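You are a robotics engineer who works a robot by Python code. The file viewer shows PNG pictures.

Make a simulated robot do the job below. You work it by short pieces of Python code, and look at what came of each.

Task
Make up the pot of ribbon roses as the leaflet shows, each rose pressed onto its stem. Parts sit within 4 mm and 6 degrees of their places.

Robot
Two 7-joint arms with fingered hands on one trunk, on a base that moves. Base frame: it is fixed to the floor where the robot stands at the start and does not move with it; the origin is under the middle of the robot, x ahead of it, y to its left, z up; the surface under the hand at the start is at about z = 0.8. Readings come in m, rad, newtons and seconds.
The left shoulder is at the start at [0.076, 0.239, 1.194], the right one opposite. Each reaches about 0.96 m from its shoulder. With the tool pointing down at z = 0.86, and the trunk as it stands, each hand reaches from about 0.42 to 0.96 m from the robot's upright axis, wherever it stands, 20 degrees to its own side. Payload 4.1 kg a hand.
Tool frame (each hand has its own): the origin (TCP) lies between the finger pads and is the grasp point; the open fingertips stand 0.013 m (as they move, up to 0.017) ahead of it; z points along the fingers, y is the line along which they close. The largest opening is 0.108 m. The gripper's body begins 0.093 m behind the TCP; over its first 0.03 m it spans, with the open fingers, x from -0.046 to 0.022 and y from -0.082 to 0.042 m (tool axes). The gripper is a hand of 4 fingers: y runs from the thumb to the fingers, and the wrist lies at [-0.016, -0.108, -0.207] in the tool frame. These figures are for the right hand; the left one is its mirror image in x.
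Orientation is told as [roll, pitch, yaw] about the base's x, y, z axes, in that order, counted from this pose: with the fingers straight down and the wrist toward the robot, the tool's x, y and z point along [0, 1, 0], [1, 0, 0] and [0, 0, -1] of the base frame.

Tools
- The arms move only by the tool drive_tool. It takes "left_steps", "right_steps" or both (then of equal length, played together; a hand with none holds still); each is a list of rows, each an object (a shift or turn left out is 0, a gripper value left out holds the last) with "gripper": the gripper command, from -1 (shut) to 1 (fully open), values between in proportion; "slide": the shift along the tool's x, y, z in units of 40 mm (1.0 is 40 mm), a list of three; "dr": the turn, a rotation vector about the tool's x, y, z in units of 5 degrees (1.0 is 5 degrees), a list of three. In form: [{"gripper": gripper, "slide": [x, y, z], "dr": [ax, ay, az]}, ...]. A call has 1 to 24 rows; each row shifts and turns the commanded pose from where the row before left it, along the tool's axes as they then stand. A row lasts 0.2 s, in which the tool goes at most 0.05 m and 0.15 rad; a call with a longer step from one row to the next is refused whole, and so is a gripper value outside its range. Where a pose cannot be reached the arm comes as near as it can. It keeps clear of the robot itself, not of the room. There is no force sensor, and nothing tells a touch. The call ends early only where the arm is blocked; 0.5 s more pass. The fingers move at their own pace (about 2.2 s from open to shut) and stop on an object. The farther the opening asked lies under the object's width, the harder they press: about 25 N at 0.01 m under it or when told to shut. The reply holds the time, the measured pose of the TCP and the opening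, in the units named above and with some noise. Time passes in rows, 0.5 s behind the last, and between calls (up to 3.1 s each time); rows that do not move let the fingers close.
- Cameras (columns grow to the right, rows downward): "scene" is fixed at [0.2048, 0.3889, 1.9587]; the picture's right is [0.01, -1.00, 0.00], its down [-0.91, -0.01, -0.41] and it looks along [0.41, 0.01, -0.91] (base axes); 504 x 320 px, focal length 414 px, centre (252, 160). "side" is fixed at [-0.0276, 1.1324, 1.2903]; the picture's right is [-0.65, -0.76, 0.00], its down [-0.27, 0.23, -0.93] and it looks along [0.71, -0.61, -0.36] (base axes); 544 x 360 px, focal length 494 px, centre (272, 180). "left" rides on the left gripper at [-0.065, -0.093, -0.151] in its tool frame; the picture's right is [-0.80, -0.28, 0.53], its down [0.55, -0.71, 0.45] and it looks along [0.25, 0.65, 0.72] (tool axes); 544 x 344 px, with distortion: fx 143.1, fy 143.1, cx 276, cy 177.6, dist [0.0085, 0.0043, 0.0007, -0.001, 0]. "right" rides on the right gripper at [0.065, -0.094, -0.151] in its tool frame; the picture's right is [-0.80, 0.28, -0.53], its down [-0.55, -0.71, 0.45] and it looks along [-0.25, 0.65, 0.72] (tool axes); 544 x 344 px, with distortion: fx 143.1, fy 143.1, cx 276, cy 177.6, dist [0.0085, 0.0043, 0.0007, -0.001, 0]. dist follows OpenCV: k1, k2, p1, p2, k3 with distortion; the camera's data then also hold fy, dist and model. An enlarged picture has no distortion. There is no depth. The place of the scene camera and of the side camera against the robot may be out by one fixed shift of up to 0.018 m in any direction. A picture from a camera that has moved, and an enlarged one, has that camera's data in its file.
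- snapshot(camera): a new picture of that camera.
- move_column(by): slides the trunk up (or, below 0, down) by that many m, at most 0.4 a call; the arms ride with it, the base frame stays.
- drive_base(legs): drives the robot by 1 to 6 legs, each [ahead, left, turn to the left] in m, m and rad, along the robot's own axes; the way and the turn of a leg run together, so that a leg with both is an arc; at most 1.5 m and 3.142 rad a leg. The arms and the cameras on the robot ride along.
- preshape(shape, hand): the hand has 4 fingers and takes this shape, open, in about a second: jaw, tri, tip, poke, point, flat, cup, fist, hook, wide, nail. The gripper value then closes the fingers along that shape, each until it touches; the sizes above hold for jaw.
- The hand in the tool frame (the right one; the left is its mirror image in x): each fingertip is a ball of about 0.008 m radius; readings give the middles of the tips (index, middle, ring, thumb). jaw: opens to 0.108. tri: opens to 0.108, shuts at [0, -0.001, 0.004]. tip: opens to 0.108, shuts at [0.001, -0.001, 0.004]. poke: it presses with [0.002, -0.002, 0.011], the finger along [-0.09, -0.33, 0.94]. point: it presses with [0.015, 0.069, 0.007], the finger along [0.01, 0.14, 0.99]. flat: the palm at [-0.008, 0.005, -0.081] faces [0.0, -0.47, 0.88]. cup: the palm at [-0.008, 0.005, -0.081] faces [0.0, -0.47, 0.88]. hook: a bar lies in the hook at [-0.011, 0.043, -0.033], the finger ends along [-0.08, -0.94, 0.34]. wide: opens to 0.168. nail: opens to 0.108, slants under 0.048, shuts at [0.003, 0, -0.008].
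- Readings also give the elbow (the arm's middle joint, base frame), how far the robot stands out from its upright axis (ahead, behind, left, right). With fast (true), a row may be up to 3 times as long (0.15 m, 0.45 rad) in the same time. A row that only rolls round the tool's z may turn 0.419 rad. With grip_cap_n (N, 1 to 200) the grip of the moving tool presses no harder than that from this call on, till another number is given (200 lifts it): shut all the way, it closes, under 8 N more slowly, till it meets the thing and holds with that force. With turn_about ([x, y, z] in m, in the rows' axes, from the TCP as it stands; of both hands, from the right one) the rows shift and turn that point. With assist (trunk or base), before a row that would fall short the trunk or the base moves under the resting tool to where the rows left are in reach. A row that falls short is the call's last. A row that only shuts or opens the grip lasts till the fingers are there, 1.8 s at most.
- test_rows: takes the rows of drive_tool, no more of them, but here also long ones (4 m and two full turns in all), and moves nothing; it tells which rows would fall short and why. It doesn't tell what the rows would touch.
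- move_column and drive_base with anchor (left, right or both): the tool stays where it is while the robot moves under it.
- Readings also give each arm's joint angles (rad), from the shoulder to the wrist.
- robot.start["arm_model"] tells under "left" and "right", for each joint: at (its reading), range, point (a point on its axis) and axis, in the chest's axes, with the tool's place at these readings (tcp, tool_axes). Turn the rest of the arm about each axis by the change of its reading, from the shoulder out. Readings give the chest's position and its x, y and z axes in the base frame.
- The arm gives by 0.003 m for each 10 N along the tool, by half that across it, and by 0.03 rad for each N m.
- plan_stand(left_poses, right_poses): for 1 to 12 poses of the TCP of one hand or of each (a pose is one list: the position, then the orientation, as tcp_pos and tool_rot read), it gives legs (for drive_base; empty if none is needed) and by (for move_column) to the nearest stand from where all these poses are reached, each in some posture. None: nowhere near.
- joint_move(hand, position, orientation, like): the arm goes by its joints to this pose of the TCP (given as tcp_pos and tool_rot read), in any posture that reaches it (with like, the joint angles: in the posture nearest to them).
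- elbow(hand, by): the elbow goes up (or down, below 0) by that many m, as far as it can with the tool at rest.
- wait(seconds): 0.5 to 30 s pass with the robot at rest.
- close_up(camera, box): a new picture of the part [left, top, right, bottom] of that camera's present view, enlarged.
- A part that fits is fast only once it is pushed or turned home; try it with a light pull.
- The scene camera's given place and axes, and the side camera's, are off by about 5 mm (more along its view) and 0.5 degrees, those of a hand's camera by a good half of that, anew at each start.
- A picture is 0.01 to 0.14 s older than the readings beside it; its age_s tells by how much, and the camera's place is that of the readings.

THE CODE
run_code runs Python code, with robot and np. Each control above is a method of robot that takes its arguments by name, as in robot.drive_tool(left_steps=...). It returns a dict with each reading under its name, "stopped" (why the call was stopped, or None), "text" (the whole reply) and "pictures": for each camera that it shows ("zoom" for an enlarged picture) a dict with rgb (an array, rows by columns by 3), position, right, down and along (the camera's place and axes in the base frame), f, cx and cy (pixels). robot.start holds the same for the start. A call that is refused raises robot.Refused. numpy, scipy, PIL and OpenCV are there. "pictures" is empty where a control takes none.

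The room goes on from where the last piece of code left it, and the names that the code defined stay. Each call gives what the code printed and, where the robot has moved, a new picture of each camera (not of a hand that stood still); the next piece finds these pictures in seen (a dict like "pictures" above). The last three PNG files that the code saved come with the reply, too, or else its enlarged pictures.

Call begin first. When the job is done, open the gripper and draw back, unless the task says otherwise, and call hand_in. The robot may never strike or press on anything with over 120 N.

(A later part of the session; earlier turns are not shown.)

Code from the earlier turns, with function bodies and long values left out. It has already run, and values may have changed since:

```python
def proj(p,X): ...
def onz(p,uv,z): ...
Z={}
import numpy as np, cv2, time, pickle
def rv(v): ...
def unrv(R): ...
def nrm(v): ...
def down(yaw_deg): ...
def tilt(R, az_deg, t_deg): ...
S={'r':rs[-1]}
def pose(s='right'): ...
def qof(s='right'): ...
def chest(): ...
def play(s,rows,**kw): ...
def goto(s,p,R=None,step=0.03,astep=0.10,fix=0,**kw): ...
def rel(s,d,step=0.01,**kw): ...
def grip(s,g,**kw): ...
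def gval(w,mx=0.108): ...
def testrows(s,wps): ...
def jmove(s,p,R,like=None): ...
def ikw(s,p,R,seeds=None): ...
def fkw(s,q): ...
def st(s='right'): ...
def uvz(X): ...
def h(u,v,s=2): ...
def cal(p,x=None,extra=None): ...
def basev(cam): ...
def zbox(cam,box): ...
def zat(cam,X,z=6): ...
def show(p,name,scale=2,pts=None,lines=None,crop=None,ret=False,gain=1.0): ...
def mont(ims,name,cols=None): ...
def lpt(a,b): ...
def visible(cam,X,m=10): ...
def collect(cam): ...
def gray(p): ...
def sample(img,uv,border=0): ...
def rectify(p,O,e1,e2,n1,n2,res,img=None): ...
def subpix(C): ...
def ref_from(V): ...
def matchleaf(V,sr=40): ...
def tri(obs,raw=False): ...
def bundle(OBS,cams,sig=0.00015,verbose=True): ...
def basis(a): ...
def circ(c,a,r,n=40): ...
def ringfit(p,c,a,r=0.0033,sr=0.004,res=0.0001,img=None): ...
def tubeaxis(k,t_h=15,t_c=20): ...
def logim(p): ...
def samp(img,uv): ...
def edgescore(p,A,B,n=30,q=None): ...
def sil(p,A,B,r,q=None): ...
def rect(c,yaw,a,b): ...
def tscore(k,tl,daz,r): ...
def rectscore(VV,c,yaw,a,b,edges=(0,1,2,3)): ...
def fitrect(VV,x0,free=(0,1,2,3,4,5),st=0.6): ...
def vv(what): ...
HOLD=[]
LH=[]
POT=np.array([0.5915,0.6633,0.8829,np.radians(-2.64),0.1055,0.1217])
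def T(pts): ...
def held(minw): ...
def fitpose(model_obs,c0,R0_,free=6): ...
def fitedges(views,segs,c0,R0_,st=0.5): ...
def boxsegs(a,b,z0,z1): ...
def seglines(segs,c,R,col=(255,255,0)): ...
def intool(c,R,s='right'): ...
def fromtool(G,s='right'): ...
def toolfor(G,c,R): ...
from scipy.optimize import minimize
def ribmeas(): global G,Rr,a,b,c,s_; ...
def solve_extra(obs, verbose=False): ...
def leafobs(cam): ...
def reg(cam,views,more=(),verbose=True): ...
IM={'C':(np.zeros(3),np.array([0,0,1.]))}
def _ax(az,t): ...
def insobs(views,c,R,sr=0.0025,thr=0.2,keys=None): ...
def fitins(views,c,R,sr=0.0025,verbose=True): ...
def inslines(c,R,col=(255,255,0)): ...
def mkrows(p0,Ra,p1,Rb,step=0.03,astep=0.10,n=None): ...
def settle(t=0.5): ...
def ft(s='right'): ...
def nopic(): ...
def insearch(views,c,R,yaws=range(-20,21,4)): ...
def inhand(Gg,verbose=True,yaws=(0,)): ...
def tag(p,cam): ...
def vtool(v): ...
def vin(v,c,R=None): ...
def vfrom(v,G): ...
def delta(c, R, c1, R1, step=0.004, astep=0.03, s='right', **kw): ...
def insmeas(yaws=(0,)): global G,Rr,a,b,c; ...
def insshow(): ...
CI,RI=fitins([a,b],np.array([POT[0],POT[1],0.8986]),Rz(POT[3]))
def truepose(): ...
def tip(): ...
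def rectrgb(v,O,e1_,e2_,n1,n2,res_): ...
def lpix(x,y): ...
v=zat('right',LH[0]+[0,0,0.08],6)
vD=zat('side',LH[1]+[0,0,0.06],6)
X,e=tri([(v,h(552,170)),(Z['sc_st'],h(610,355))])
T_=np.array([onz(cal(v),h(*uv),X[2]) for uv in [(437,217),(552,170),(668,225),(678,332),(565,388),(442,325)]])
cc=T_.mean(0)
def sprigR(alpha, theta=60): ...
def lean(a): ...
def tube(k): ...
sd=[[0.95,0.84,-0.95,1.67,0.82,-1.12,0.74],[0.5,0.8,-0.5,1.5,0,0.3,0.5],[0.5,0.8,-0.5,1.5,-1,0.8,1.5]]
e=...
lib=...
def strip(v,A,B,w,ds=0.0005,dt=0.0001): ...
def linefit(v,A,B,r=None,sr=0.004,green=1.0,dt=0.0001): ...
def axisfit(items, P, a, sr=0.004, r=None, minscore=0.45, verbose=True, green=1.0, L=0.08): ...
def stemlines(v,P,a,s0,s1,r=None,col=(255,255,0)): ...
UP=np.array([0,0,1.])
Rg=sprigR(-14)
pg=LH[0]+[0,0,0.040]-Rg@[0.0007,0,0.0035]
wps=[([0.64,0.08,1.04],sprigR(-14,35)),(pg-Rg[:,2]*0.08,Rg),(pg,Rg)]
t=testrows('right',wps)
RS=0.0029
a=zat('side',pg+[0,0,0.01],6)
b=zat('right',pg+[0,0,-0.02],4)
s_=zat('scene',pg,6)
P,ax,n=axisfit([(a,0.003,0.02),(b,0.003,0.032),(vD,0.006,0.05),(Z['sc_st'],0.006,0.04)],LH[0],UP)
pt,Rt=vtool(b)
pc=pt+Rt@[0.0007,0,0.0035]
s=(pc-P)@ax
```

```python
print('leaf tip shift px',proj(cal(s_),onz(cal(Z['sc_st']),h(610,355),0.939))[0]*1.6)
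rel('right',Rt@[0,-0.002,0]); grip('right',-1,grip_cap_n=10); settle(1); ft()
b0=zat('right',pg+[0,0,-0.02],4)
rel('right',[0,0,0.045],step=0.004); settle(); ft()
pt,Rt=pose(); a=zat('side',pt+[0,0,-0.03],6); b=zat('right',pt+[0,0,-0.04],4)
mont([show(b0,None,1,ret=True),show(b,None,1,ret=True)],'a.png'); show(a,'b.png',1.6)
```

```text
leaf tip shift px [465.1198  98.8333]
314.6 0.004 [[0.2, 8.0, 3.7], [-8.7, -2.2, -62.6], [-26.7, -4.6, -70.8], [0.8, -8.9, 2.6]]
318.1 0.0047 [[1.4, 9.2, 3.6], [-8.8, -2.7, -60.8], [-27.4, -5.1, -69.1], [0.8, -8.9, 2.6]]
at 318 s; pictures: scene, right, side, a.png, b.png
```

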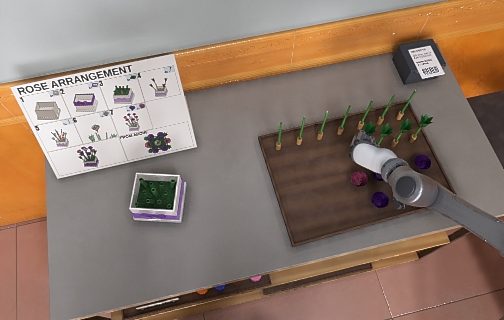

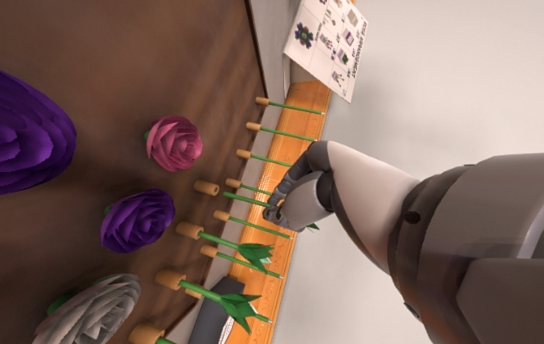

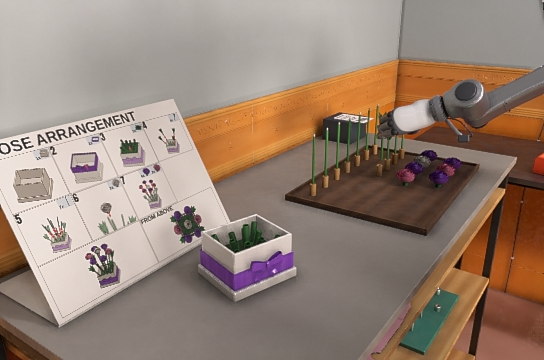

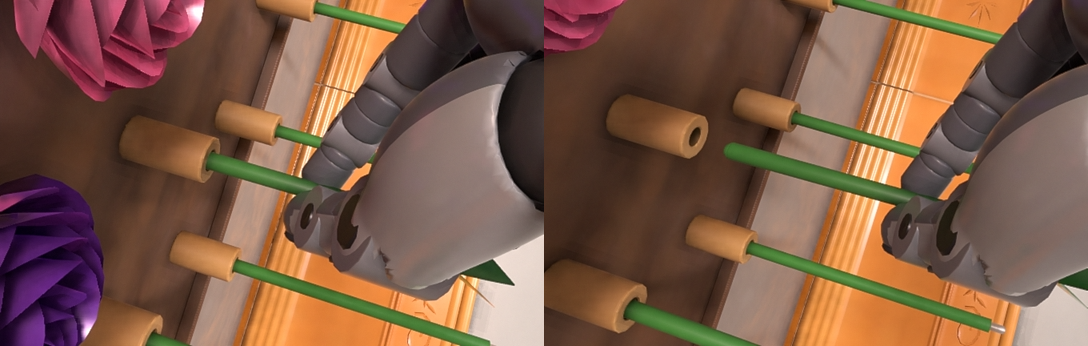

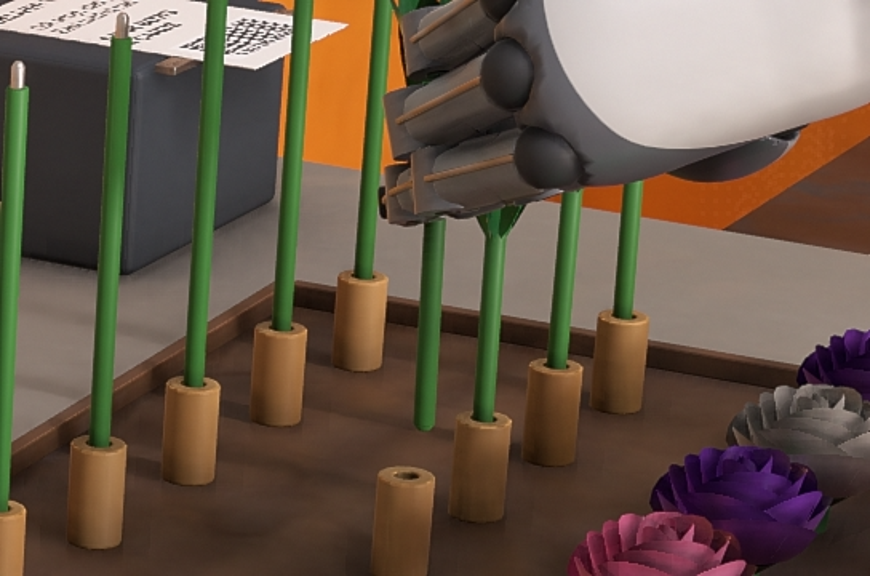

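```python
lib=r'''
def endfit(v,P,a,sr=0.008,r=None):
    # P: guess of the centre of the rounded lower end; a points up the stem. Returns shift along a.
    from scipy.ndimage import gaussian_filter1d
    r=RS if r is None else r
    sn=np.linalg.norm(np.cross(a,nrm(P-cal(v)['position']))); s0=-r/sn
    I,ok,n,m=strip(v,P+(s0-sr)*a,P+(s0+sr)*a,0.0006,ds=0.0001); I=I.mean(1); ss=np.linspace(-sr,sr,len(I))
    gn=I[:,1]-(I[:,0]+I[:,2])/2; g=gaussian_filter1d(gn,3,order=1); i=np.argmax(g)
    return ss[i],g[i]
def stemmeas(E,a,views,span,sr=0.004,verbose=True,esr=0.008):
    # E centre of lower end. views: list of views, span: dict cam->(s0,s1)
    E,a,n=axisfit([(v,)+span[v['cam']] for v in views],E,a,sr=sr,verbose=verbose)
    es=[endfit(v,E,a,esr) for v in views]; w=np.array([max(e[1],0)**2 for e in es]); d=np.array([e[0] for e in es])
    if verbose: print('end',(d*1000).round(1),np.sqrt(w).round(3))
    k=np.abs(d-d[np.argmax(w)])<0.001
    return E+a*np.sum((d*w)[k])/np.sum(w[k]),a
def stemshow(v,E,a,L,col=(255,255,0)):
    return stemlines(v,E,a,0,L,col=col)+[(circ(E,E-cal(v)['position'],RS,20),col)]
def minrot(a,b):
    c=np.cross(a,b); s=np.linalg.norm(c)
    return np.eye(3) if s<1e-9 else rv(c/s*np.arctan2(s,a@b))
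def cropat(v,X,w,hh,scale,**kw):
    u,vv=proj(cal(v),X)[0]; return show(v,None,scale,crop=[u-w/2,vv-hh/2,u+w/2,vv+hh/2],ret=True,**kw)
'''
open('lib14.py','w').write(lib); exec(lib)
reg('right',[b])
E0,e=tri([(a,h(425,420,1.6)),(b,h(733-544,151,1))]); P0,e2_=tri([(a,h(435,225,1.6)),(b,h(880-544,192,1))]); print(E0,e)
pt,Rt=vtool(b); pc=pt+Rt@[0.0007,0,0.0035]
E,ax=stemmeas(E0,nrm(pc-E0),[a,b],{'side':(0.002,0.045),'right':(0.002,0.05)}); GS=(vin(b,E),Rt.T@ax); print(E,ax,GS,'len',(pc-E)@ax)
rel('right',[0,0,0.06],step=0.012)
m_,a_=tube('FL'); Rw=lean(a_)@sprigR(-11.2); Rw=minrot(Rw@GS[1],a_)@Rw
pw=m_+a_*0.03-Rw@GS[0]
wps=[([0.65,0.25,1.04],sprigR(-14,50)),([0.60,0.55,1.03],Rw),(pw,Rw)]
t=testrows('right',wps); print(t.split('\n')[0],pw)
if t.startswith('every'):
    for w in wps: goto('right',*w,step=0.025,astep=0.07)
    settle(); ft(); st()
    pt,Rt=pose(); E=pt+Rt@GS[0]; ax=Rt@GS[1]
    a=zat('side',E+ax*0.015,6); b=zat('right',E+ax*0.005,4); reg('right',[b])
    E,ax=stemmeas(E,ax,[a,b],{'side':(0.002,0.045),'right':(0.002,0.05)}); GS2=(vin(b,E),vtool(b)[1].T@ax); print(GS2)
    show(a,'a.png',1.6,lines=stemshow(a,E,ax,0.05)+inslines(CI,RI,(255,0,0))); show(b,'b.png',1.6,lines=stemshow(b,E,ax,0.05)+inslines(CI,RI,(255,0,0)))
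```

```text
reg 8 [ 0.3  0.4  0.2  3.2 -1.8  0.7] med 0.032
[0.7413 0.0853 0.8533] [0.1834 0.1834]
axis [('side', 0.99), ('right', 1.18)] res 0.0
end [ 0.1 -0.7] [0.034 0.04 ]
[0.7414 0.0855 0.853 ] [0.0179 0.0243 0.9995] (array([ 0.0596, -0.0013,  0.0356]), array([-0.8726,  0.0287, -0.4875])) len 0.06706182564627454
every row is in reach [0.6504 0.7337 0.9714]
331.5 0.0024 [[1.7, 7.7, 4.0], [-8.8, -4.1, -60.5], [-26.9, -5.2, -68.6], [0.6, -9.1, 3.2]]
right p [0.6498, 0.7358, 0.9713] rpy [-50.   16.7  80.2] open 0.0024 q [1.548, 0.061, -1.709, 1.127, 0.716, -1.009, 0.286] elbow [0.4392, 0.3685, 1.2268] t 331.5
reg 36 [-0.3  1.2  0.7  0.   1.9  1. ] med 0.053
axis [('side', 1.4), ('right', 1.31)] res 0.0
end [0.5 0.5] [0.047 0.043]
(array([ 0.0613, -0.004 ,  0.0319]), array([-0.8861,  0.0712, -0.458 ]))
at 332 s; pictures: scene, right, side, a.png, b.png
```

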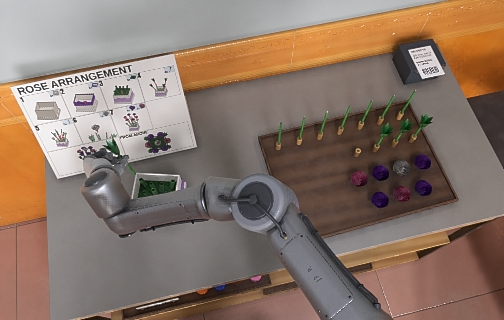

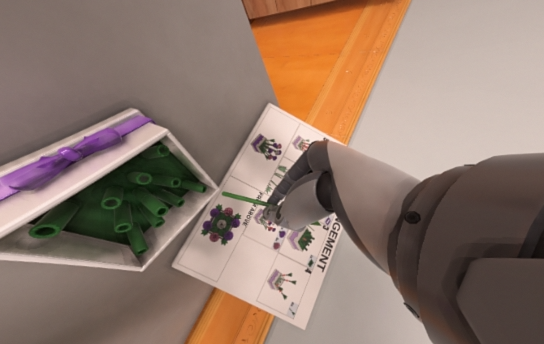

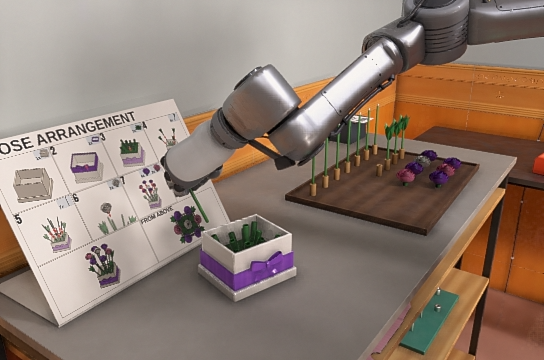

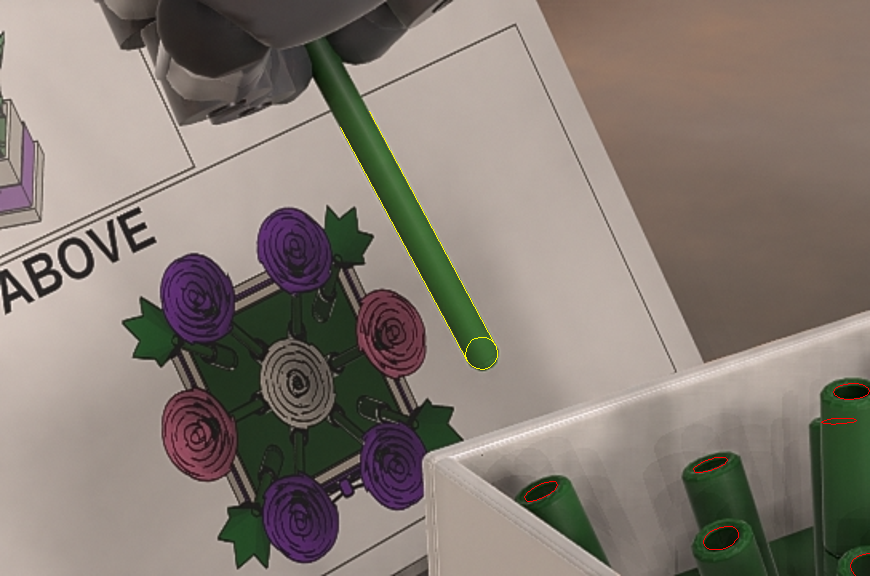

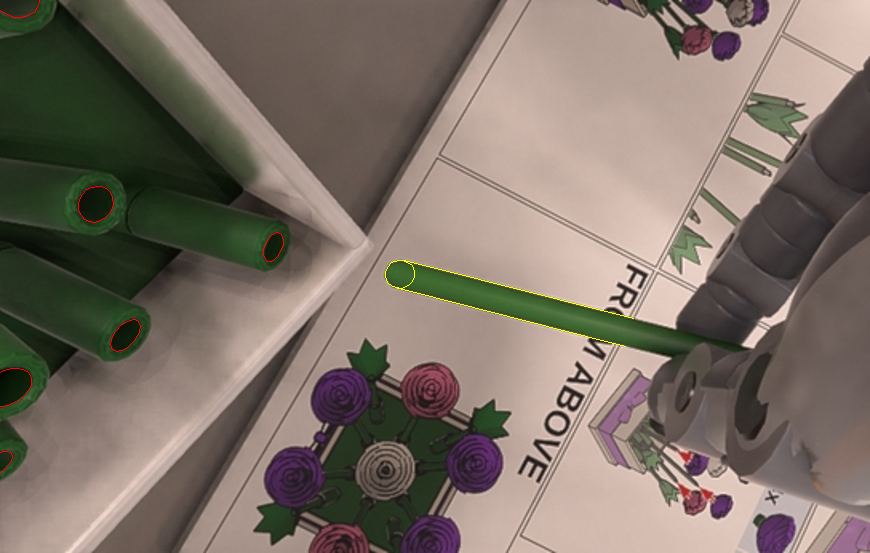

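```python
lib=r'''
ST={}
def smeas(near=False,verbose=False,sr=0.003):
    # measure the held stem; ST holds G (end, axis in tool), span, key
    settle(); pt,Rt=pose(); G=ST['G']; E=pt+Rt@G[0]; ax=Rt@G[1]
    a=zat('side',E+ax*ST['aim'],6); b=zat('right',E+ax*ST['aimh'],ST['z'])
    more=[(v,CI+RI@IM[k][0],uv) for v,k,uv,s in insobs([b],CI,RI,sr=0.002,thr=0.25,keys=[k for k in IM if k not in FILLED and k!=ST['key']])]
    reg('right',[b],more,verbose=verbose); pt,Rt=vtool(b); E=pt+Rt@G[0]; ax=Rt@G[1]
    m,at=tube(ST['key']); depth=-(E-m)@at
    lo=max(0.002,depth+0.004); views=[a,b]+([zat('left',E+ax*0.03,ST['zl'])] if ST.get('zl') else [])
    span={c:(max(lo,s0),s1) for c,(s0,s1) in ST['span'].items()}
    if near or depth>-0.006: E,ax,n=axisfit([(v,)+span[v['cam']] for v in views],E,ax,sr=sr,verbose=verbose)
    else: E,ax=stemmeas(E,ax,views,span,sr=sr,verbose=verbose,esr=0.004)
    G2=(vin(b,E),Rt.T@ax); d=E-m; lat=d-(d@at)*at; mo=E+ax*max(0,-(d@at))-m; mo=mo-(mo@at)*at
    print('h %.1f lat'%(d@at*1000),(mo*1000).round(2),'ang %.2f'%np.degrees(np.arccos(np.clip(ax@at,-1,1))),'| moved in hand %.2f mm %.2f deg'%(np.linalg.norm(G2[0]-G[0])*1000,np.degrees(np.arccos(np.clip(G2[1]@G[1],-1,1)))),'open',S['r']['right_opening'])
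    ST.update(G=G2,E=E,ax=ax,a=a,b=b,h=d@at,lat=mo,ang=np.degrees(np.arccos(np.clip(ax@at,-1,1))))
def sgo(hh,turn=True,spin=0,step=0.004,gain=1.0):
    m,at=tube(ST['key']); E,ax=ST['E'],ST['ax']; D=rv(at*np.radians(spin))@(minrot(ax,at) if turn else np.eye(3))
    E1=m+at*hh
    if gain!=1: E1=E1+(1-gain)*((E-m)-((E-m)@at)*at)
    return delta(E,np.eye(3),E1,D,step=step)
def sshow(name='a.png'):
    m,at=tube(ST['key']); ims=[]
    for v in (ST['a'],ST['b']):
        ims.append(cropat(v,m+at*0.012,260,200,2,lines=stemshow(v,ST['E'],ST['ax'],0.05)+[(circ(m,at,0.00325),(255,0,0))],gain=1.3))
    mont(ims,name)
def leaftips(E,ax,ref,spin=0,L=0.129,r=0.0185):
    u=nrm(ref-(ref@ax)*ax); return [E+L*ax+r*(rv(ax*np.radians(spin+60*i))@u) for i in range(6)]
def radial(k): m,at=tube(k); return nrm(np.array([at[0],at[1],0]))
'''
open('lib15.py','w').write(lib); exec(lib)
FILLED=set()
ST.update(G=GS2,key='FL',aim=0.015,aimh=0.005,z=4,span={'side':(0.002,0.052),'right':(0.002,0.052)},E=E,ax=ax)
sgo(0.012); smeas(verbose=True)
sgo(0.008); smeas(); sshow()
tp=leaftips(ST['E'],ST['ax'],radial('FL')); s_=zat('scene',tp[0],6); b_=zat('right',np.mean(tp,0),4); a_=zat('side',np.mean(tp,0),6)
mont([cropat(s_,np.mean(tp,0),160,160,3,pts=tp),cropat(a_,np.mean(tp,0),240,240,2,pts=tp)],'b.png')
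```

```text
reg 33 [0.2 1.  0.7 0.6 0.3 1.6] med 0.071
axis [('side', 1.37), ('right', 1.34)] res 0.0
end [-0.1 -0.2] [0.042 0.04 ]
h 11.6 lat [-1.13  0.34  0.19] ang 0.31 | moved in hand 0.18 mm 0.00 deg open 0.0024
h 8.4 lat [ 1.12 -0.63 -0.1 ] ang 0.37 | moved in hand 0.13 mm 0.22 deg open 0.0024
at 335 s; pictures: scene, right, side, a.png, b.png
```

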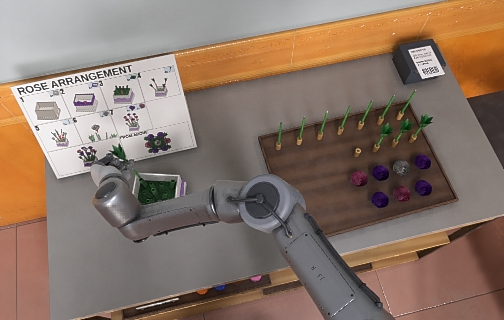

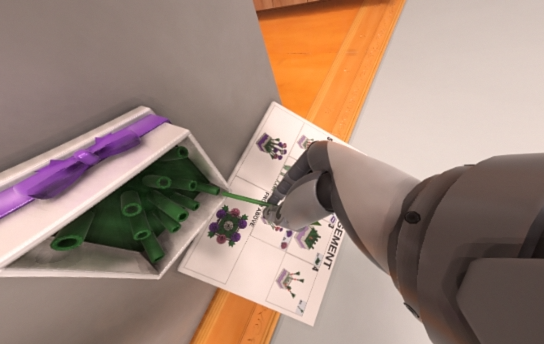

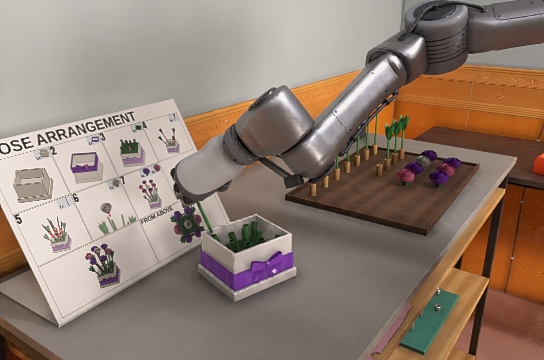

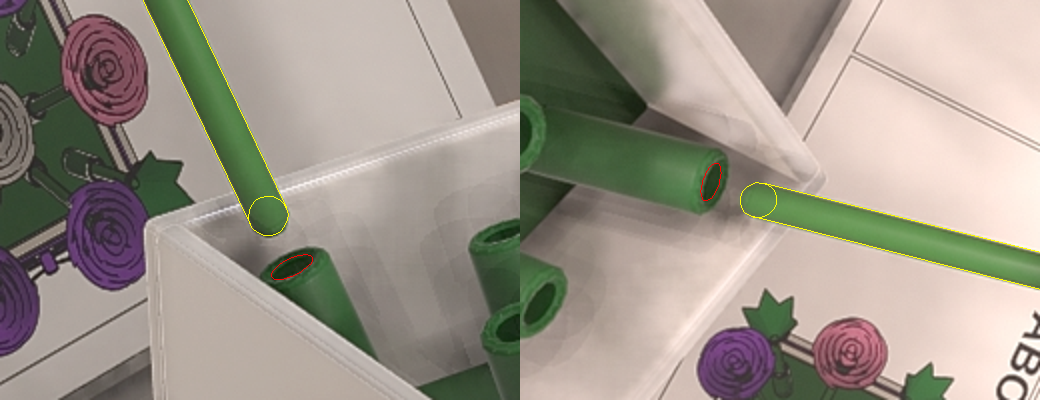

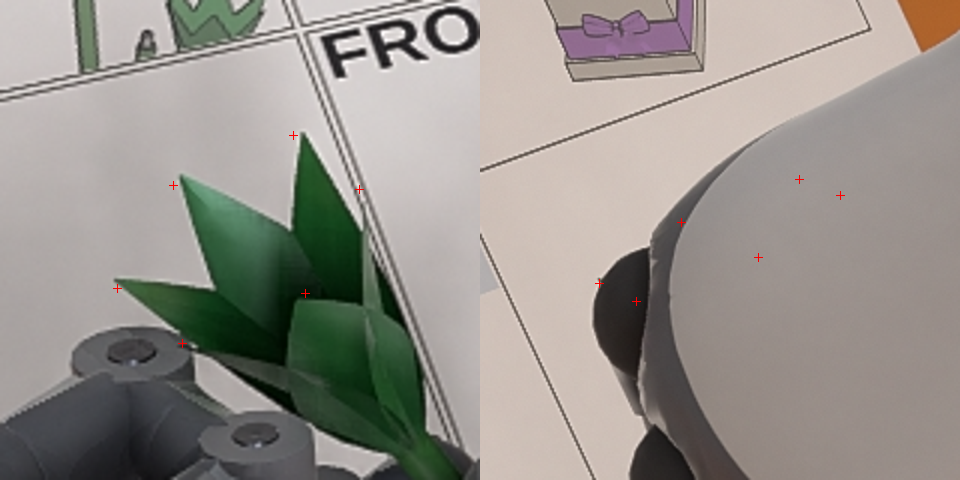

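```python
lib=r'''
def spinfit(views,E,ax,ref,L=0.129,r=0.0185):
    sp=np.arange(-30,30,0.5); sc=np.zeros(len(sp))
    for v in views:
        I=logim(v); gn=np.clip(I[...,1]-(I[...,0]+I[...,2])/2,0,0.25); q=cal(v)
        for i,s in enumerate(sp):
            X=np.concatenate([leaftips(E,ax,ref,s,L-d,r-d*0.33) for d in (0.002,0.004,0.006,0.008)]); sc[i]+=samp(gn,proj(q,X)).mean()
    z=np.sum((sc-sc.mean())*np.exp(1j*np.radians(sp*6))); return np.degrees(np.angle(z))/6,abs(z)/len(sp)
def centre(hh,tol=0.0005,n=6):
    for i in range(n):
        if np.linalg.norm(ST['lat'])<tol and abs(ST['h']-hh)<0.0015: return True
        sgo(hh,turn=ST['ang']>1.2,gain=0.7 if np.linalg.norm(ST['lat'])<0.002 else 1.0); smeas()
    return np.linalg.norm(ST['lat'])<tol*1.5
def spush(d,step=0.0015):
    m,at=tube(ST['key']); rel('right',-at*d,step=step)
'''
open('lib16.py','w').write(lib); exec(lib)
print(spinfit([s_],ST['E'],ST['ax'],radial('FL')))
sgo(0.007,spin=4.3); smeas()
tp=leaftips(ST['E'],ST['ax'],radial('FL')); s_=zat('scene',tp[0],6); print(spinfit([s_],ST['E'],ST['ax'],radial('FL')))
if centre(0.0045):
    spush(0.010); smeas(near=True,verbose=True)
sshow()
```

```text
(np.float64(-4.933991361440813), np.float64(0.0204635249527147))
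h 6.7 lat [-0.22 -0.89  0.31] ang 0.51 | moved in hand 0.47 mm 0.42 deg open 0.0024
(np.float64(1.3171724194332652), np.float64(0.022995881354965643))
h 4.9 lat [-1.14  0.04  0.28] ang 0.54 | moved in hand 0.00 mm 0.00 deg open 0.0024
h 4.1 lat [-0.31 -0.02  0.09] ang 1.00 | moved in hand 0.67 mm 0.45 deg open 0.0034
reg 29 [-1.2  0.7  0.4  1.7  0.5  1. ] med 0.064
axis [('side', 1.34), ('right', 1.27)] res 0.0
h -6.0 lat [ 0.1  -0.01 -0.02] ang 1.02 | moved in hand 0.00 mm 0.00 deg open 0.0034
at 341 s; pictures: scene, right, side, a.png
```

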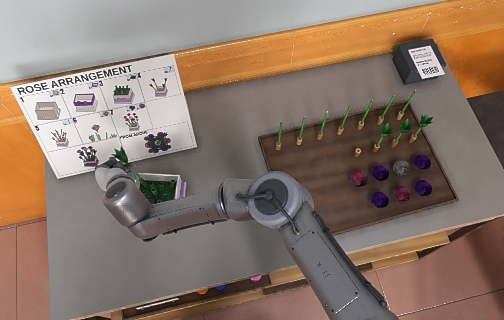

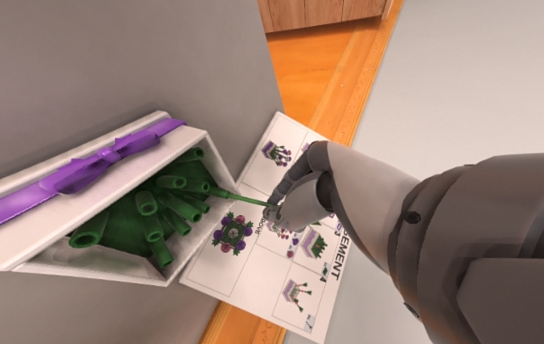

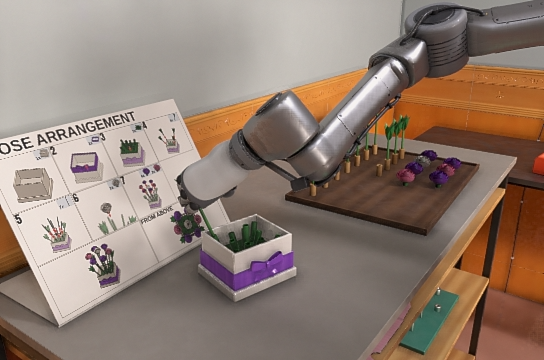

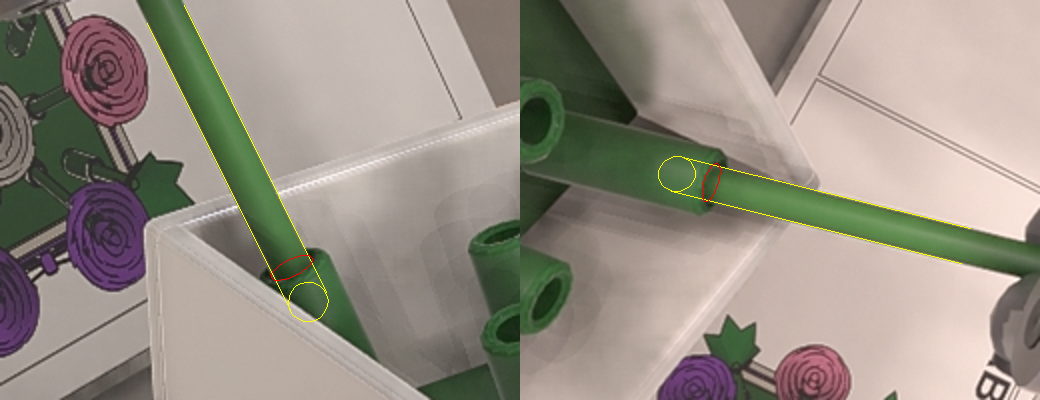

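```python
lib=r'''
PINCH=np.array([0.0007,0,0.0035])
def sdown(d,step=0.002):
    m,at=tube(ST['key']); pt,Rt=vtool(ST['b']); pc=pt+Rt@PINCH; X=ST['E']+ST['ax']*((pc-ST['E'])@ST['ax']); o=X-m; o=o-(o@at)*at
    rel('right',-at*d-0.7*o,step=step); smeas(near=True)
def insshift(views):
    c,R=fitins(views,CI,RI,verbose=False); print('insert shift mm',((c-CI)*1000).round(2),'deg',np.degrees(unrv(R@RI.T)).round(2)); return c,R
'''
open('lib17.py','w').write(lib); exec(lib)
for d in (0.008,0.008,0.005,0.003,0.003): sdown(d)
sshow(); insshift([ST['a'],ST['b']]); ft()
```

```text
h -14.7 lat [-0.33 -0.13  0.12] ang 1.05 | moved in hand 0.00 mm 0.00 deg open 0.0034
h -22.9 lat [-0.11 -0.15  0.07] ang 0.56 | moved in hand 0.22 mm 0.46 deg open 0.0027
h -27.9 lat [-0.44  0.04  0.1 ] ang 0.59 | moved in hand 0.11 mm 0.00 deg open 0.0031
h -29.8 lat [-1.06 -0.5   0.41] ang 0.46 | moved in hand 0.97 mm 0.82 deg open 0.002
h -30.5 lat [-1.   -0.46  0.39] ang 0.37 | moved in hand 0.60 mm 0.00 deg open 0.0031
insert shift mm [-0.47 -0.2   0.38] deg [-0.    0.03 -0.17]
349.6 0.0031 [[2.5, 5.4, 4.7], [-8.9, -2.6, -61.6], [-26.2, -3.9, -70.9], [1.4, -7.6, 2.4]]
at 350 s; pictures: scene, right, side, a.png
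```

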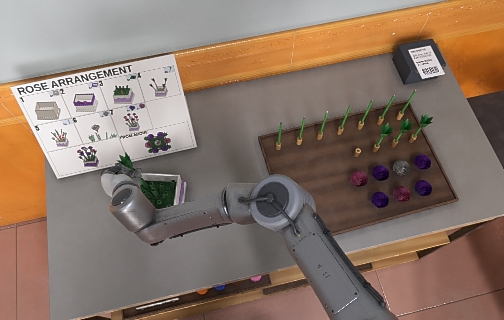

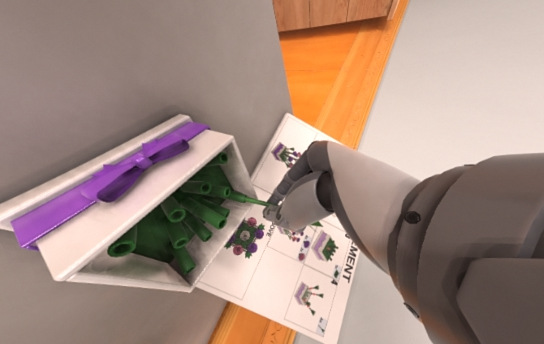

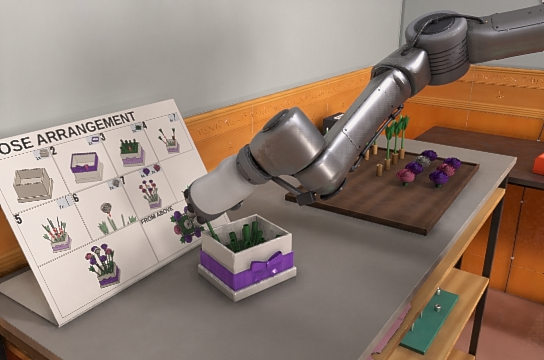

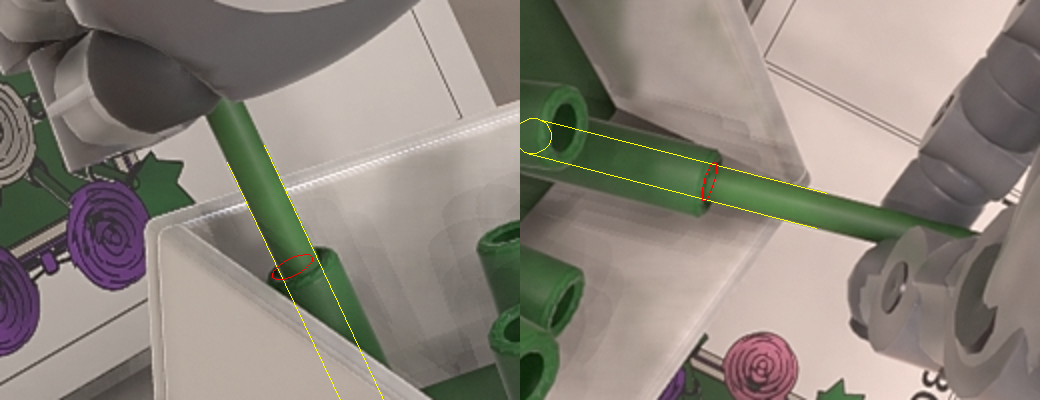

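```python
m_,a_=tube('FL'); rel('right',a_*0.002); grip('right',gval(0.02)); pt,Rt=pose()
rel('right',-Rt[:,2]*0.06,step=0.008); FILLED.add('FL')
goto('right',[0.57,0.62,1.06],tilt(down(60),200,20)); settle()
a=zat('side',CI+[0.02,0.03,0.03],5); b=zat('right',CI+[0.01,0.02,0.0],5); s_=zat('scene',CI+[0.02,0.03,0.03],6); reg('right',[b])
CI,RI=insshift([a,b]); m_,a_=tube('FL')
P,ax,n=axisfit([(a,0.004,0.045),(b,0.004,0.045)],m_,a_); print((P-m_)*1000,np.degrees(np.arccos(ax@a_)))
E=P-ax*0.0285; print(spinfit([a,b],E,ax,radial('FL')))
L=[(rect(POT[:3],*POT[3:]),(255,0,0))]+inslines(CI,RI)
show(a,'a.png',1.6,pts=leaftips(E,ax,radial('FL')),lines=L); show(b,'b.png',1.6,pts=leaftips(E,ax,radial('FL')),lines=L)
```

```text
reg 47 [-0.2  0.   0.5  0.3  0.8  0.3] med 0.05
insert shift mm [-0.85 -0.76 -0.09] deg [-0.05 -0.07 -0.34]
axis [('side', 1.29), ('right', 1.04)] res 0.0
[ 0.2446  0.4483 -0.1911] 1.8185253516875892
(np.float64(3.035835374292242), np.float64(0.05255660975464391))
at 357 s; pictures: scene, right, side, a.png, b.png
```

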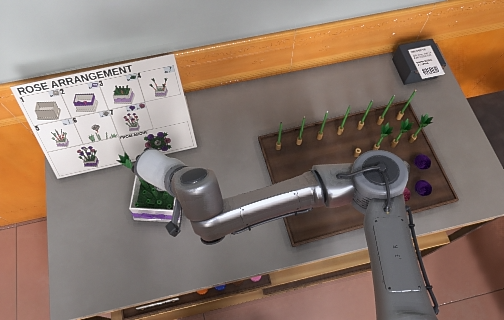

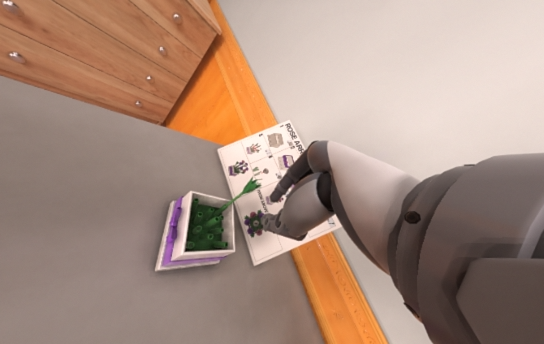

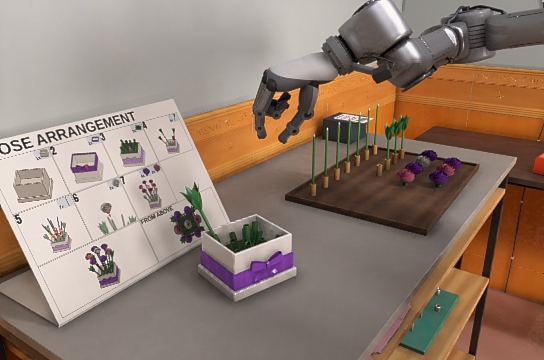

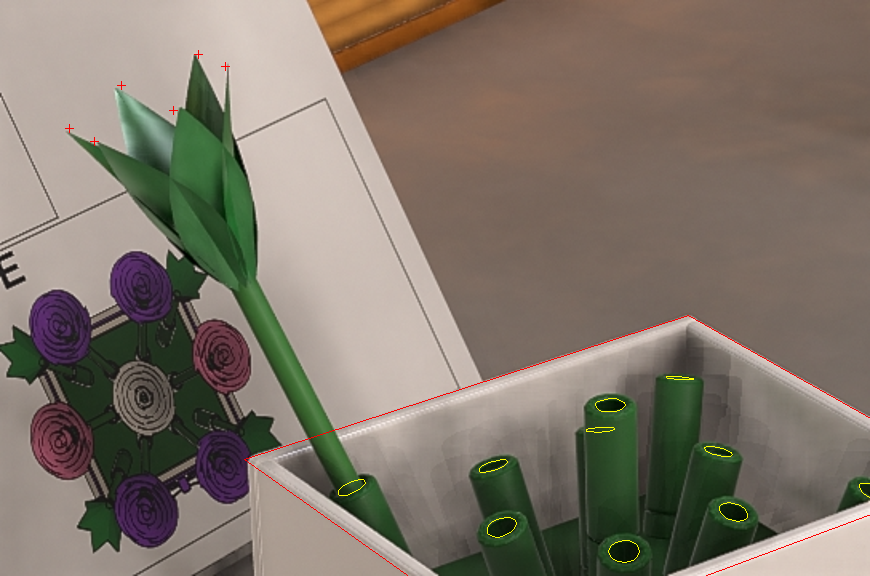

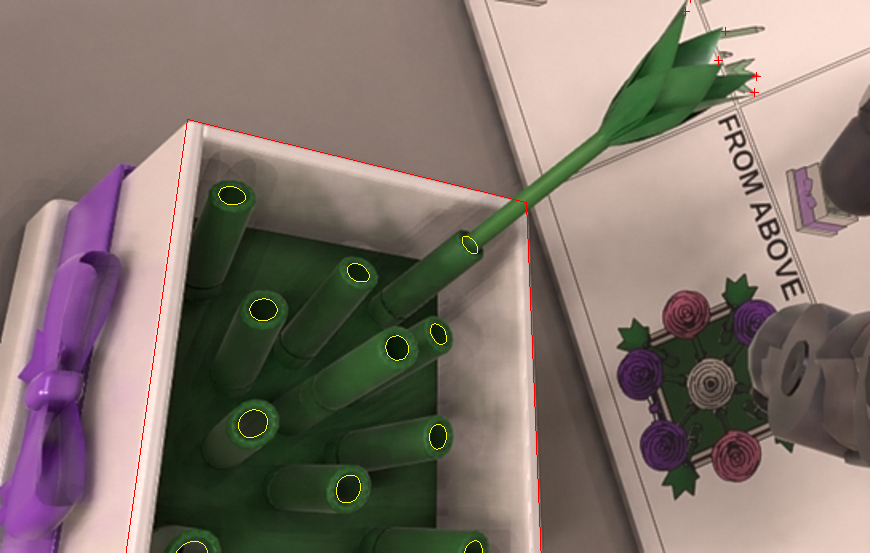

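```python
lib=r'''
def safe(wps,s='right'):
    t=testrows(s,wps)
    if not t.startswith('every'): raise RuntimeError(t)
def path(wps,s='right',**kw):
    safe(wps,s)
    for w in wps:
        r=goto(s,*w,**kw)
        if r.get('stopped'): raise RuntimeError('stopped')
def holding():
    o=S['r']['right_opening']; f=np.array(S['r']['right_fingertips']); return o>0.0008 or f[0,1]-f[3,1]>0.0135
def pick_sprig(i):
    Rg=sprigR(-14); pg=LH[i]+[0,0,0.040]-Rg@PINCH
    grip('right',gval(0.022))
    path([([0.62,0.35,1.06],sprigR(-5,35)),(np.array([pg[0]-0.09,pg[1]+0.02,1.03]),sprigR(-14,50))],step=0.035)
    settle(); vs=zat('scene',LH[i]+[0,0,0.04],6); vd=zat('side',LH[i]+[0,0,0.04],6)
    path([(pg-Rg[:,2]*0.07,Rg),(pg-Rg[:,2]*0.03,Rg)],step=0.02); goto('right',pg,Rg,step=0.007)
    for k in range(3):
        settle(); a=zat('side',pg+[0,0,0.01],6); b=zat('right',pg+[0,0,-0.02],4); reg('right',[b],verbose=False)
        P,ax,n=axisfit([(a,0.003,0.02),(b,0.003,0.032),(vd,0.006,0.05)],LH[i],UP)
        pt,Rt=vtool(b); pc=pt+Rt@PINCH; s=(pc-P)@ax; o=P+s*ax-pc; print('stem-pinch',(Rt.T@o*1000).round(1),'s',round(s,4))
        if np.linalg.norm(o)<0.001: break
        if np.linalg.norm(o)>0.005: raise RuntimeError('far off')
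        rel('right',o*0.9)
    grip('right',-1,grip_cap_n=10); settle(1); ft()
    rel('right',[0,0,0.045],step=0.004); settle(); ft()
    pt,Rt=pose(); a=zat('side',pt+[0,0,-0.03],6); b=zat('right',pt+[0,0,-0.04],4); reg('right',[b],verbose=False); pt,Rt=vtool(b)
    E,ax=stemmeas(pt+Rt@PINCH-UP*(s+0.0278),UP,[a,b],{'side':(0.002,0.045),'right':(0.002,0.05)},sr=0.007)
    ST.update(G=(vin(b,E),Rt.T@ax),a=a,b=b,E=E,ax=ax); print(ST['G'])
    mont([cropat(v,E+ax*0.02,260,200,2,lines=stemshow(v,E,ax,0.05),gain=1.3) for v in (a,b)],'c.png')
def carry_sprig(key,alpha):
    GS=ST['G']; rel('right',[-0.01,0,0.06],step=0.012)
    m_,a_=tube(key); Rw=lean(a_)@sprigR(alpha); Rw=minrot(Rw@GS[1],a_)@Rw; pw=m_+a_*0.028-Rw@GS[0]
    path([([0.64,0.25,1.04],sprigR(-14,50)),([pw[0]-0.02,min(pw[1]-0.04,0.62),1.02],Rw),(pw,Rw)],step=0.025,astep=0.07); ft()
    ST.update(key=key,aim=0.015,aimh=0.005,z=4,span={'side':(0.002,0.052),'right':(0.002,0.052)})
    smeas(verbose=True,sr=0.007)
def spincheck():
    tp=leaftips(ST['E'],ST['ax'],radial(ST['key']),L=0.1285); s_=zat('scene',np.mean(tp,0),6); a_=zat('side',np.mean(tp,0),6)
    mont([cropat(s_,np.mean(tp,0),160,160,2.5,pts=tp),cropat(a_,np.mean(tp,0),200,200,2,pts=tp)],'b.png')
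    r=[spinfit([v],ST['E'],ST['ax'],radial(ST['key']),L=0.1285) for v in (s_,a_)]; print('spin',np.round(r,3).tolist()); return r
'''
open('lib18.py','w').write(lib); exec(lib)
pick_sprig(1)
```

```text
goto err mm [-2.6 -0.1 -1.6] deg 0.4
axis [('side', 0.94), ('right', 1.12), ('side', 0.95)] res 0.0
stem-pinch [-1.7 -2.   3.1] s 0.0383
reg: too few 2
axis [('side', 0.93), ('right', 1.12), ('side', 0.95)] res 0.0
stem-pinch [-0.5 -1.1  0.9] s 0.0384
axis [('side', 0.93), ('right', 1.13), ('side', 0.95)] res 0.0
stem-pinch [-0.1 -0.1  0.1] s 0.0381
375.4 0.0047 [[2.2, 6.5, 4.4], [-9.0, -1.2, -63.8], [-27.5, -4.2, -70.7], [1.3, -10.4, 2.4]]
378.8 0.0047 [[2.2, 6.5, 4.4], [-9.0, -1.2, -63.8], [-27.5, -4.2, -70.7], [1.3, -10.4, 2.4]]
axis [('side', 1.06), ('right', 1.16)] res 0.0
end [-2.  -1.4] [0.036 0.041]
(array([ 0.0602, -0.0029,  0.0356]), array([-0.8677,  0.0323, -0.496 ]))
at 379 s; pictures: scene, right, side, c.png
```

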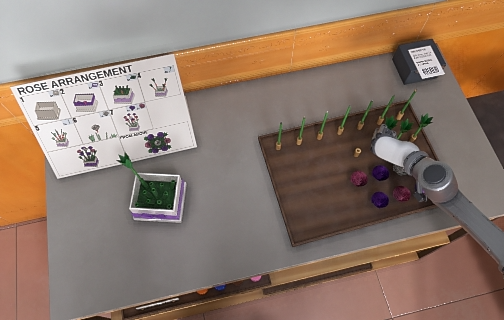

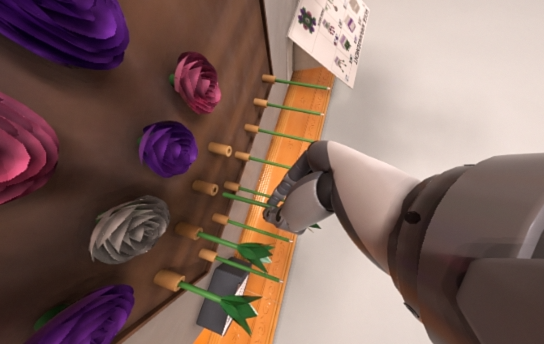

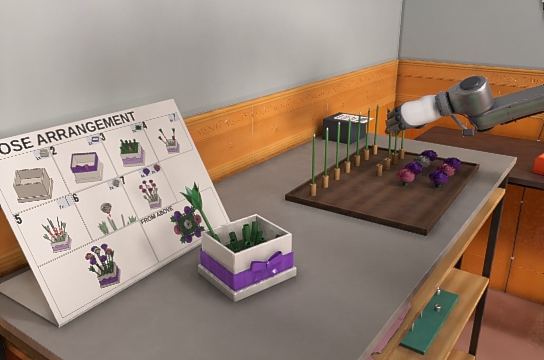

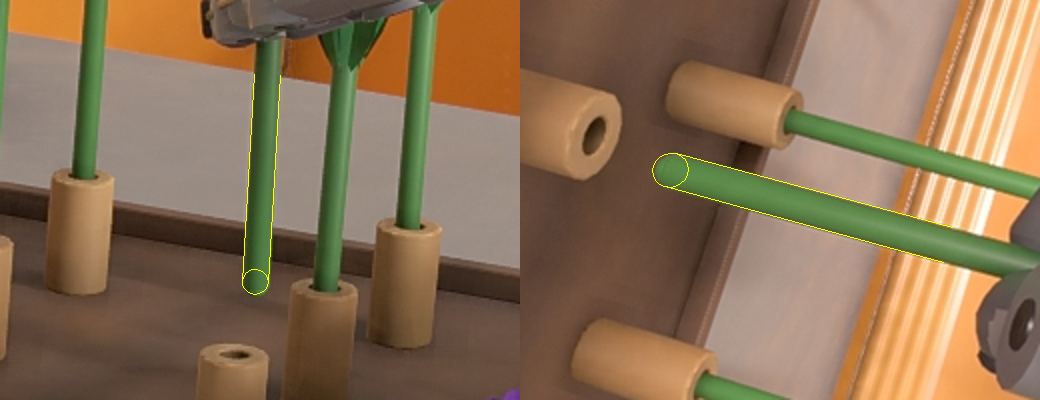

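```python
carry_sprig('FR',6.4); sgo(0.011); smeas(); r_=spincheck(); sshow()
```

```text
goto err mm [-5.4 -1.5 -3.3] deg 0.44
390.4 0.0047 [[2.2, 6.5, 4.4], [-9.0, -1.2, -63.8], [-27.5, -4.2, -70.7], [1.3, -10.4, 2.4]]
reg 33 [ 0.3 -0.6  0.5  2.6  0.9  0.6] med 0.07
axis [('side', 1.24), ('right', 1.28)] res 0.0
end [1.5 1.2] [0.047 0.043]
h 28.8 lat [-0.59 -0.64 -0.06] ang 1.70 | moved in hand 3.58 mm 1.91 deg open 0.0047
h 11.4 lat [-0.4  -0.77 -0.15] ang 0.40 | moved in hand 0.20 mm 0.00 deg open 0.0047
spin [[0.077, 0.034], [-11.167, 0.006]]
at 393 s; pictures: scene, right, side, b.png, a.png
```

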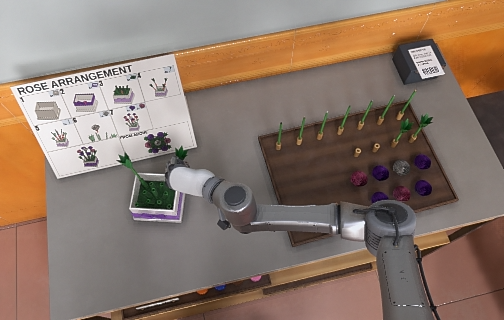

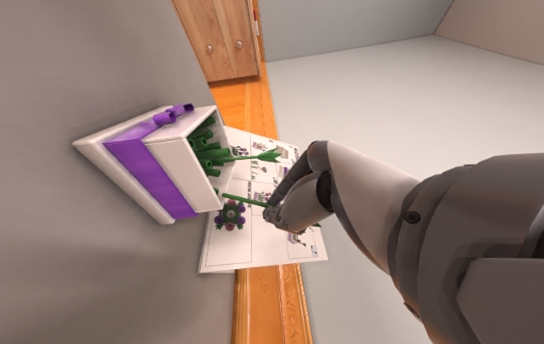

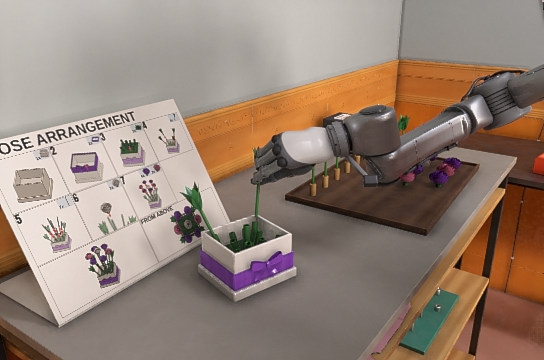

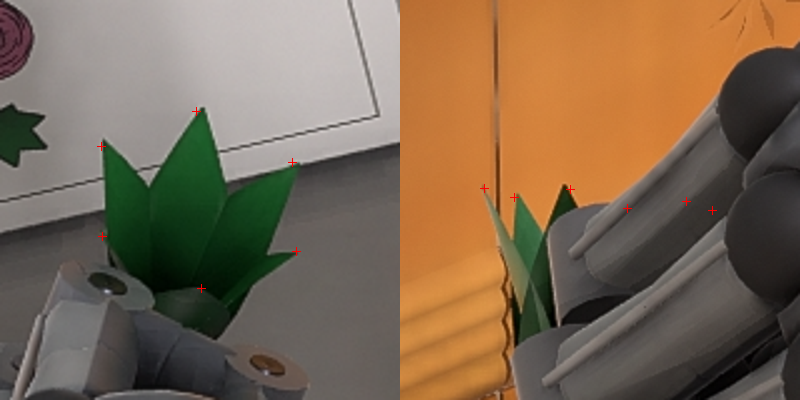

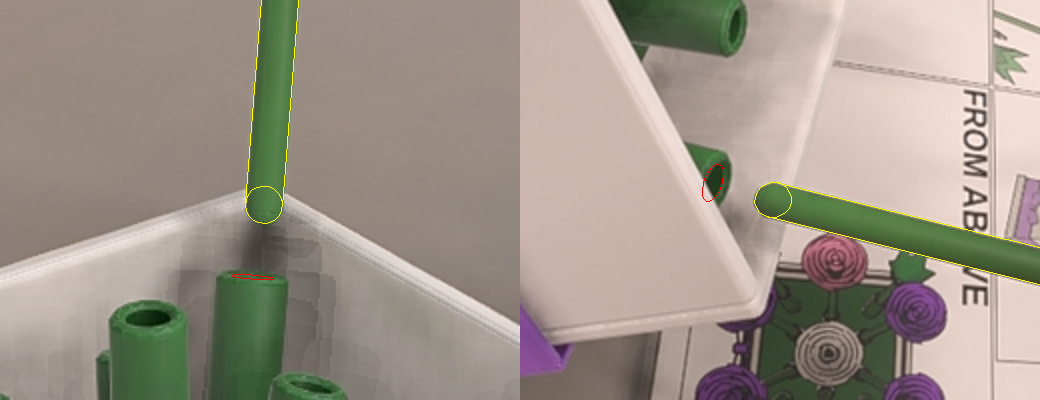

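```python
lib=r'''
def sinsert(final=-0.0285):
    if not centre(0.0045): raise RuntimeError('not centred')
    spush(0.010); smeas(near=True)
    if np.linalg.norm(ST['lat'])>0.001 or ST['ang']>3: sshow(); raise RuntimeError('entry doubtful')
    for k in range(6):
        d=ST['h']-final
        if d<0.0008: break
        h0=ST['h']; sdown(min(d,0.009))
        if ST['ang']>3: sshow(); raise RuntimeError('tilting')
        if h0-ST['h']<0.3*min(d,0.009) and d>0.002: print('resists'); break
    sshow()
def srelease(back=0.06,w=0.02):
    grip('right',gval(w)); pt,Rt=pose(); rel('right',-Rt[:,2]*back,step=0.008); FILLED.add(ST['key'])
def survey(keys,sprig=True,p=[0.57,0.60,1.07],R=None):
    global CI,RI
    path([(p,tilt(down(60),200,20) if R is None else R)]); settle()
    a=zat('side',CI+[0.0,0.0,0.035],3.6); b=zat('right',CI+[0.0,0.0,0.01],3.6); a6=zat('side',CI,6); b6=zat('right',CI,6); reg('right',[b,b6],verbose=False)
    CI,RI=insshift([a6,b6]); pts=[]
    for k in keys:
        m_,a_=tube(k); P,ax,n=axisfit([(a,0.008,0.045),(b,0.008,0.045)],m_,a_,verbose=False); E=P-ax*0.029
        pts+=leaftips(E,ax,radial(k)); print(k,'lean %.1f'%np.degrees(np.arccos(ax@a_)),'spin %.1f'%spinfit([a,b],E,ax,radial(k))[0])
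    L=[(rect(POT[:3],*POT[3:]),(255,0,0))]
    mont([show(a,None,1.2,pts=pts,lines=L,ret=True),show(b,None,1.2,pts=pts,lines=L,ret=True)],'b.png')
'''
open('lib19.py','w').write(lib); exec(lib)
sgo(0.007,spin=2); smeas(); sinsert(); srelease(); rel('right',[0,0,0.06],step=0.02); survey(['FL','FR'])
```

```text
h 7.6 lat [-0.91  0.39  0.33] ang 0.11 | moved in hand 0.26 mm 0.14 deg open 0.0047
h 4.3 lat [-0.1  -0.69 -0.19] ang 0.11 | moved in hand 0.00 mm 0.00 deg open 0.0047
h 4.3 lat [ 0.62  0.22 -0.07] ang 0.12 | moved in hand 0.10 mm 0.00 deg open 0.0047
h 4.0 lat [-0.45  0.01  0.11] ang 0.12 | moved in hand 0.00 mm 0.00 deg open 0.0047
h -5.7 lat [-0.22 -0.2  -0.01] ang 0.21 | moved in hand 0.15 mm 0.16 deg open 0.0047
h -15.4 lat [-0.34  0.03  0.09] ang 0.40 | moved in hand 0.20 mm 0.27 deg open 0.0033
h -23.8 lat [-0.35 -0.17  0.03] ang 0.44 | moved in hand 0.92 mm 0.42 deg open 0.0034
h -28.9 lat [0.   0.37 0.11] ang 1.02 | moved in hand 1.23 mm 0.73 deg open 0.0034
insert shift mm [-0.16  0.47  0.1 ] deg [-0.05  0.07  0.03]
FL lean 1.7 spin 2.7
FR lean 1.7 spin 12.0
at 413 s; pictures: scene, right, side, a.png, b.png
```

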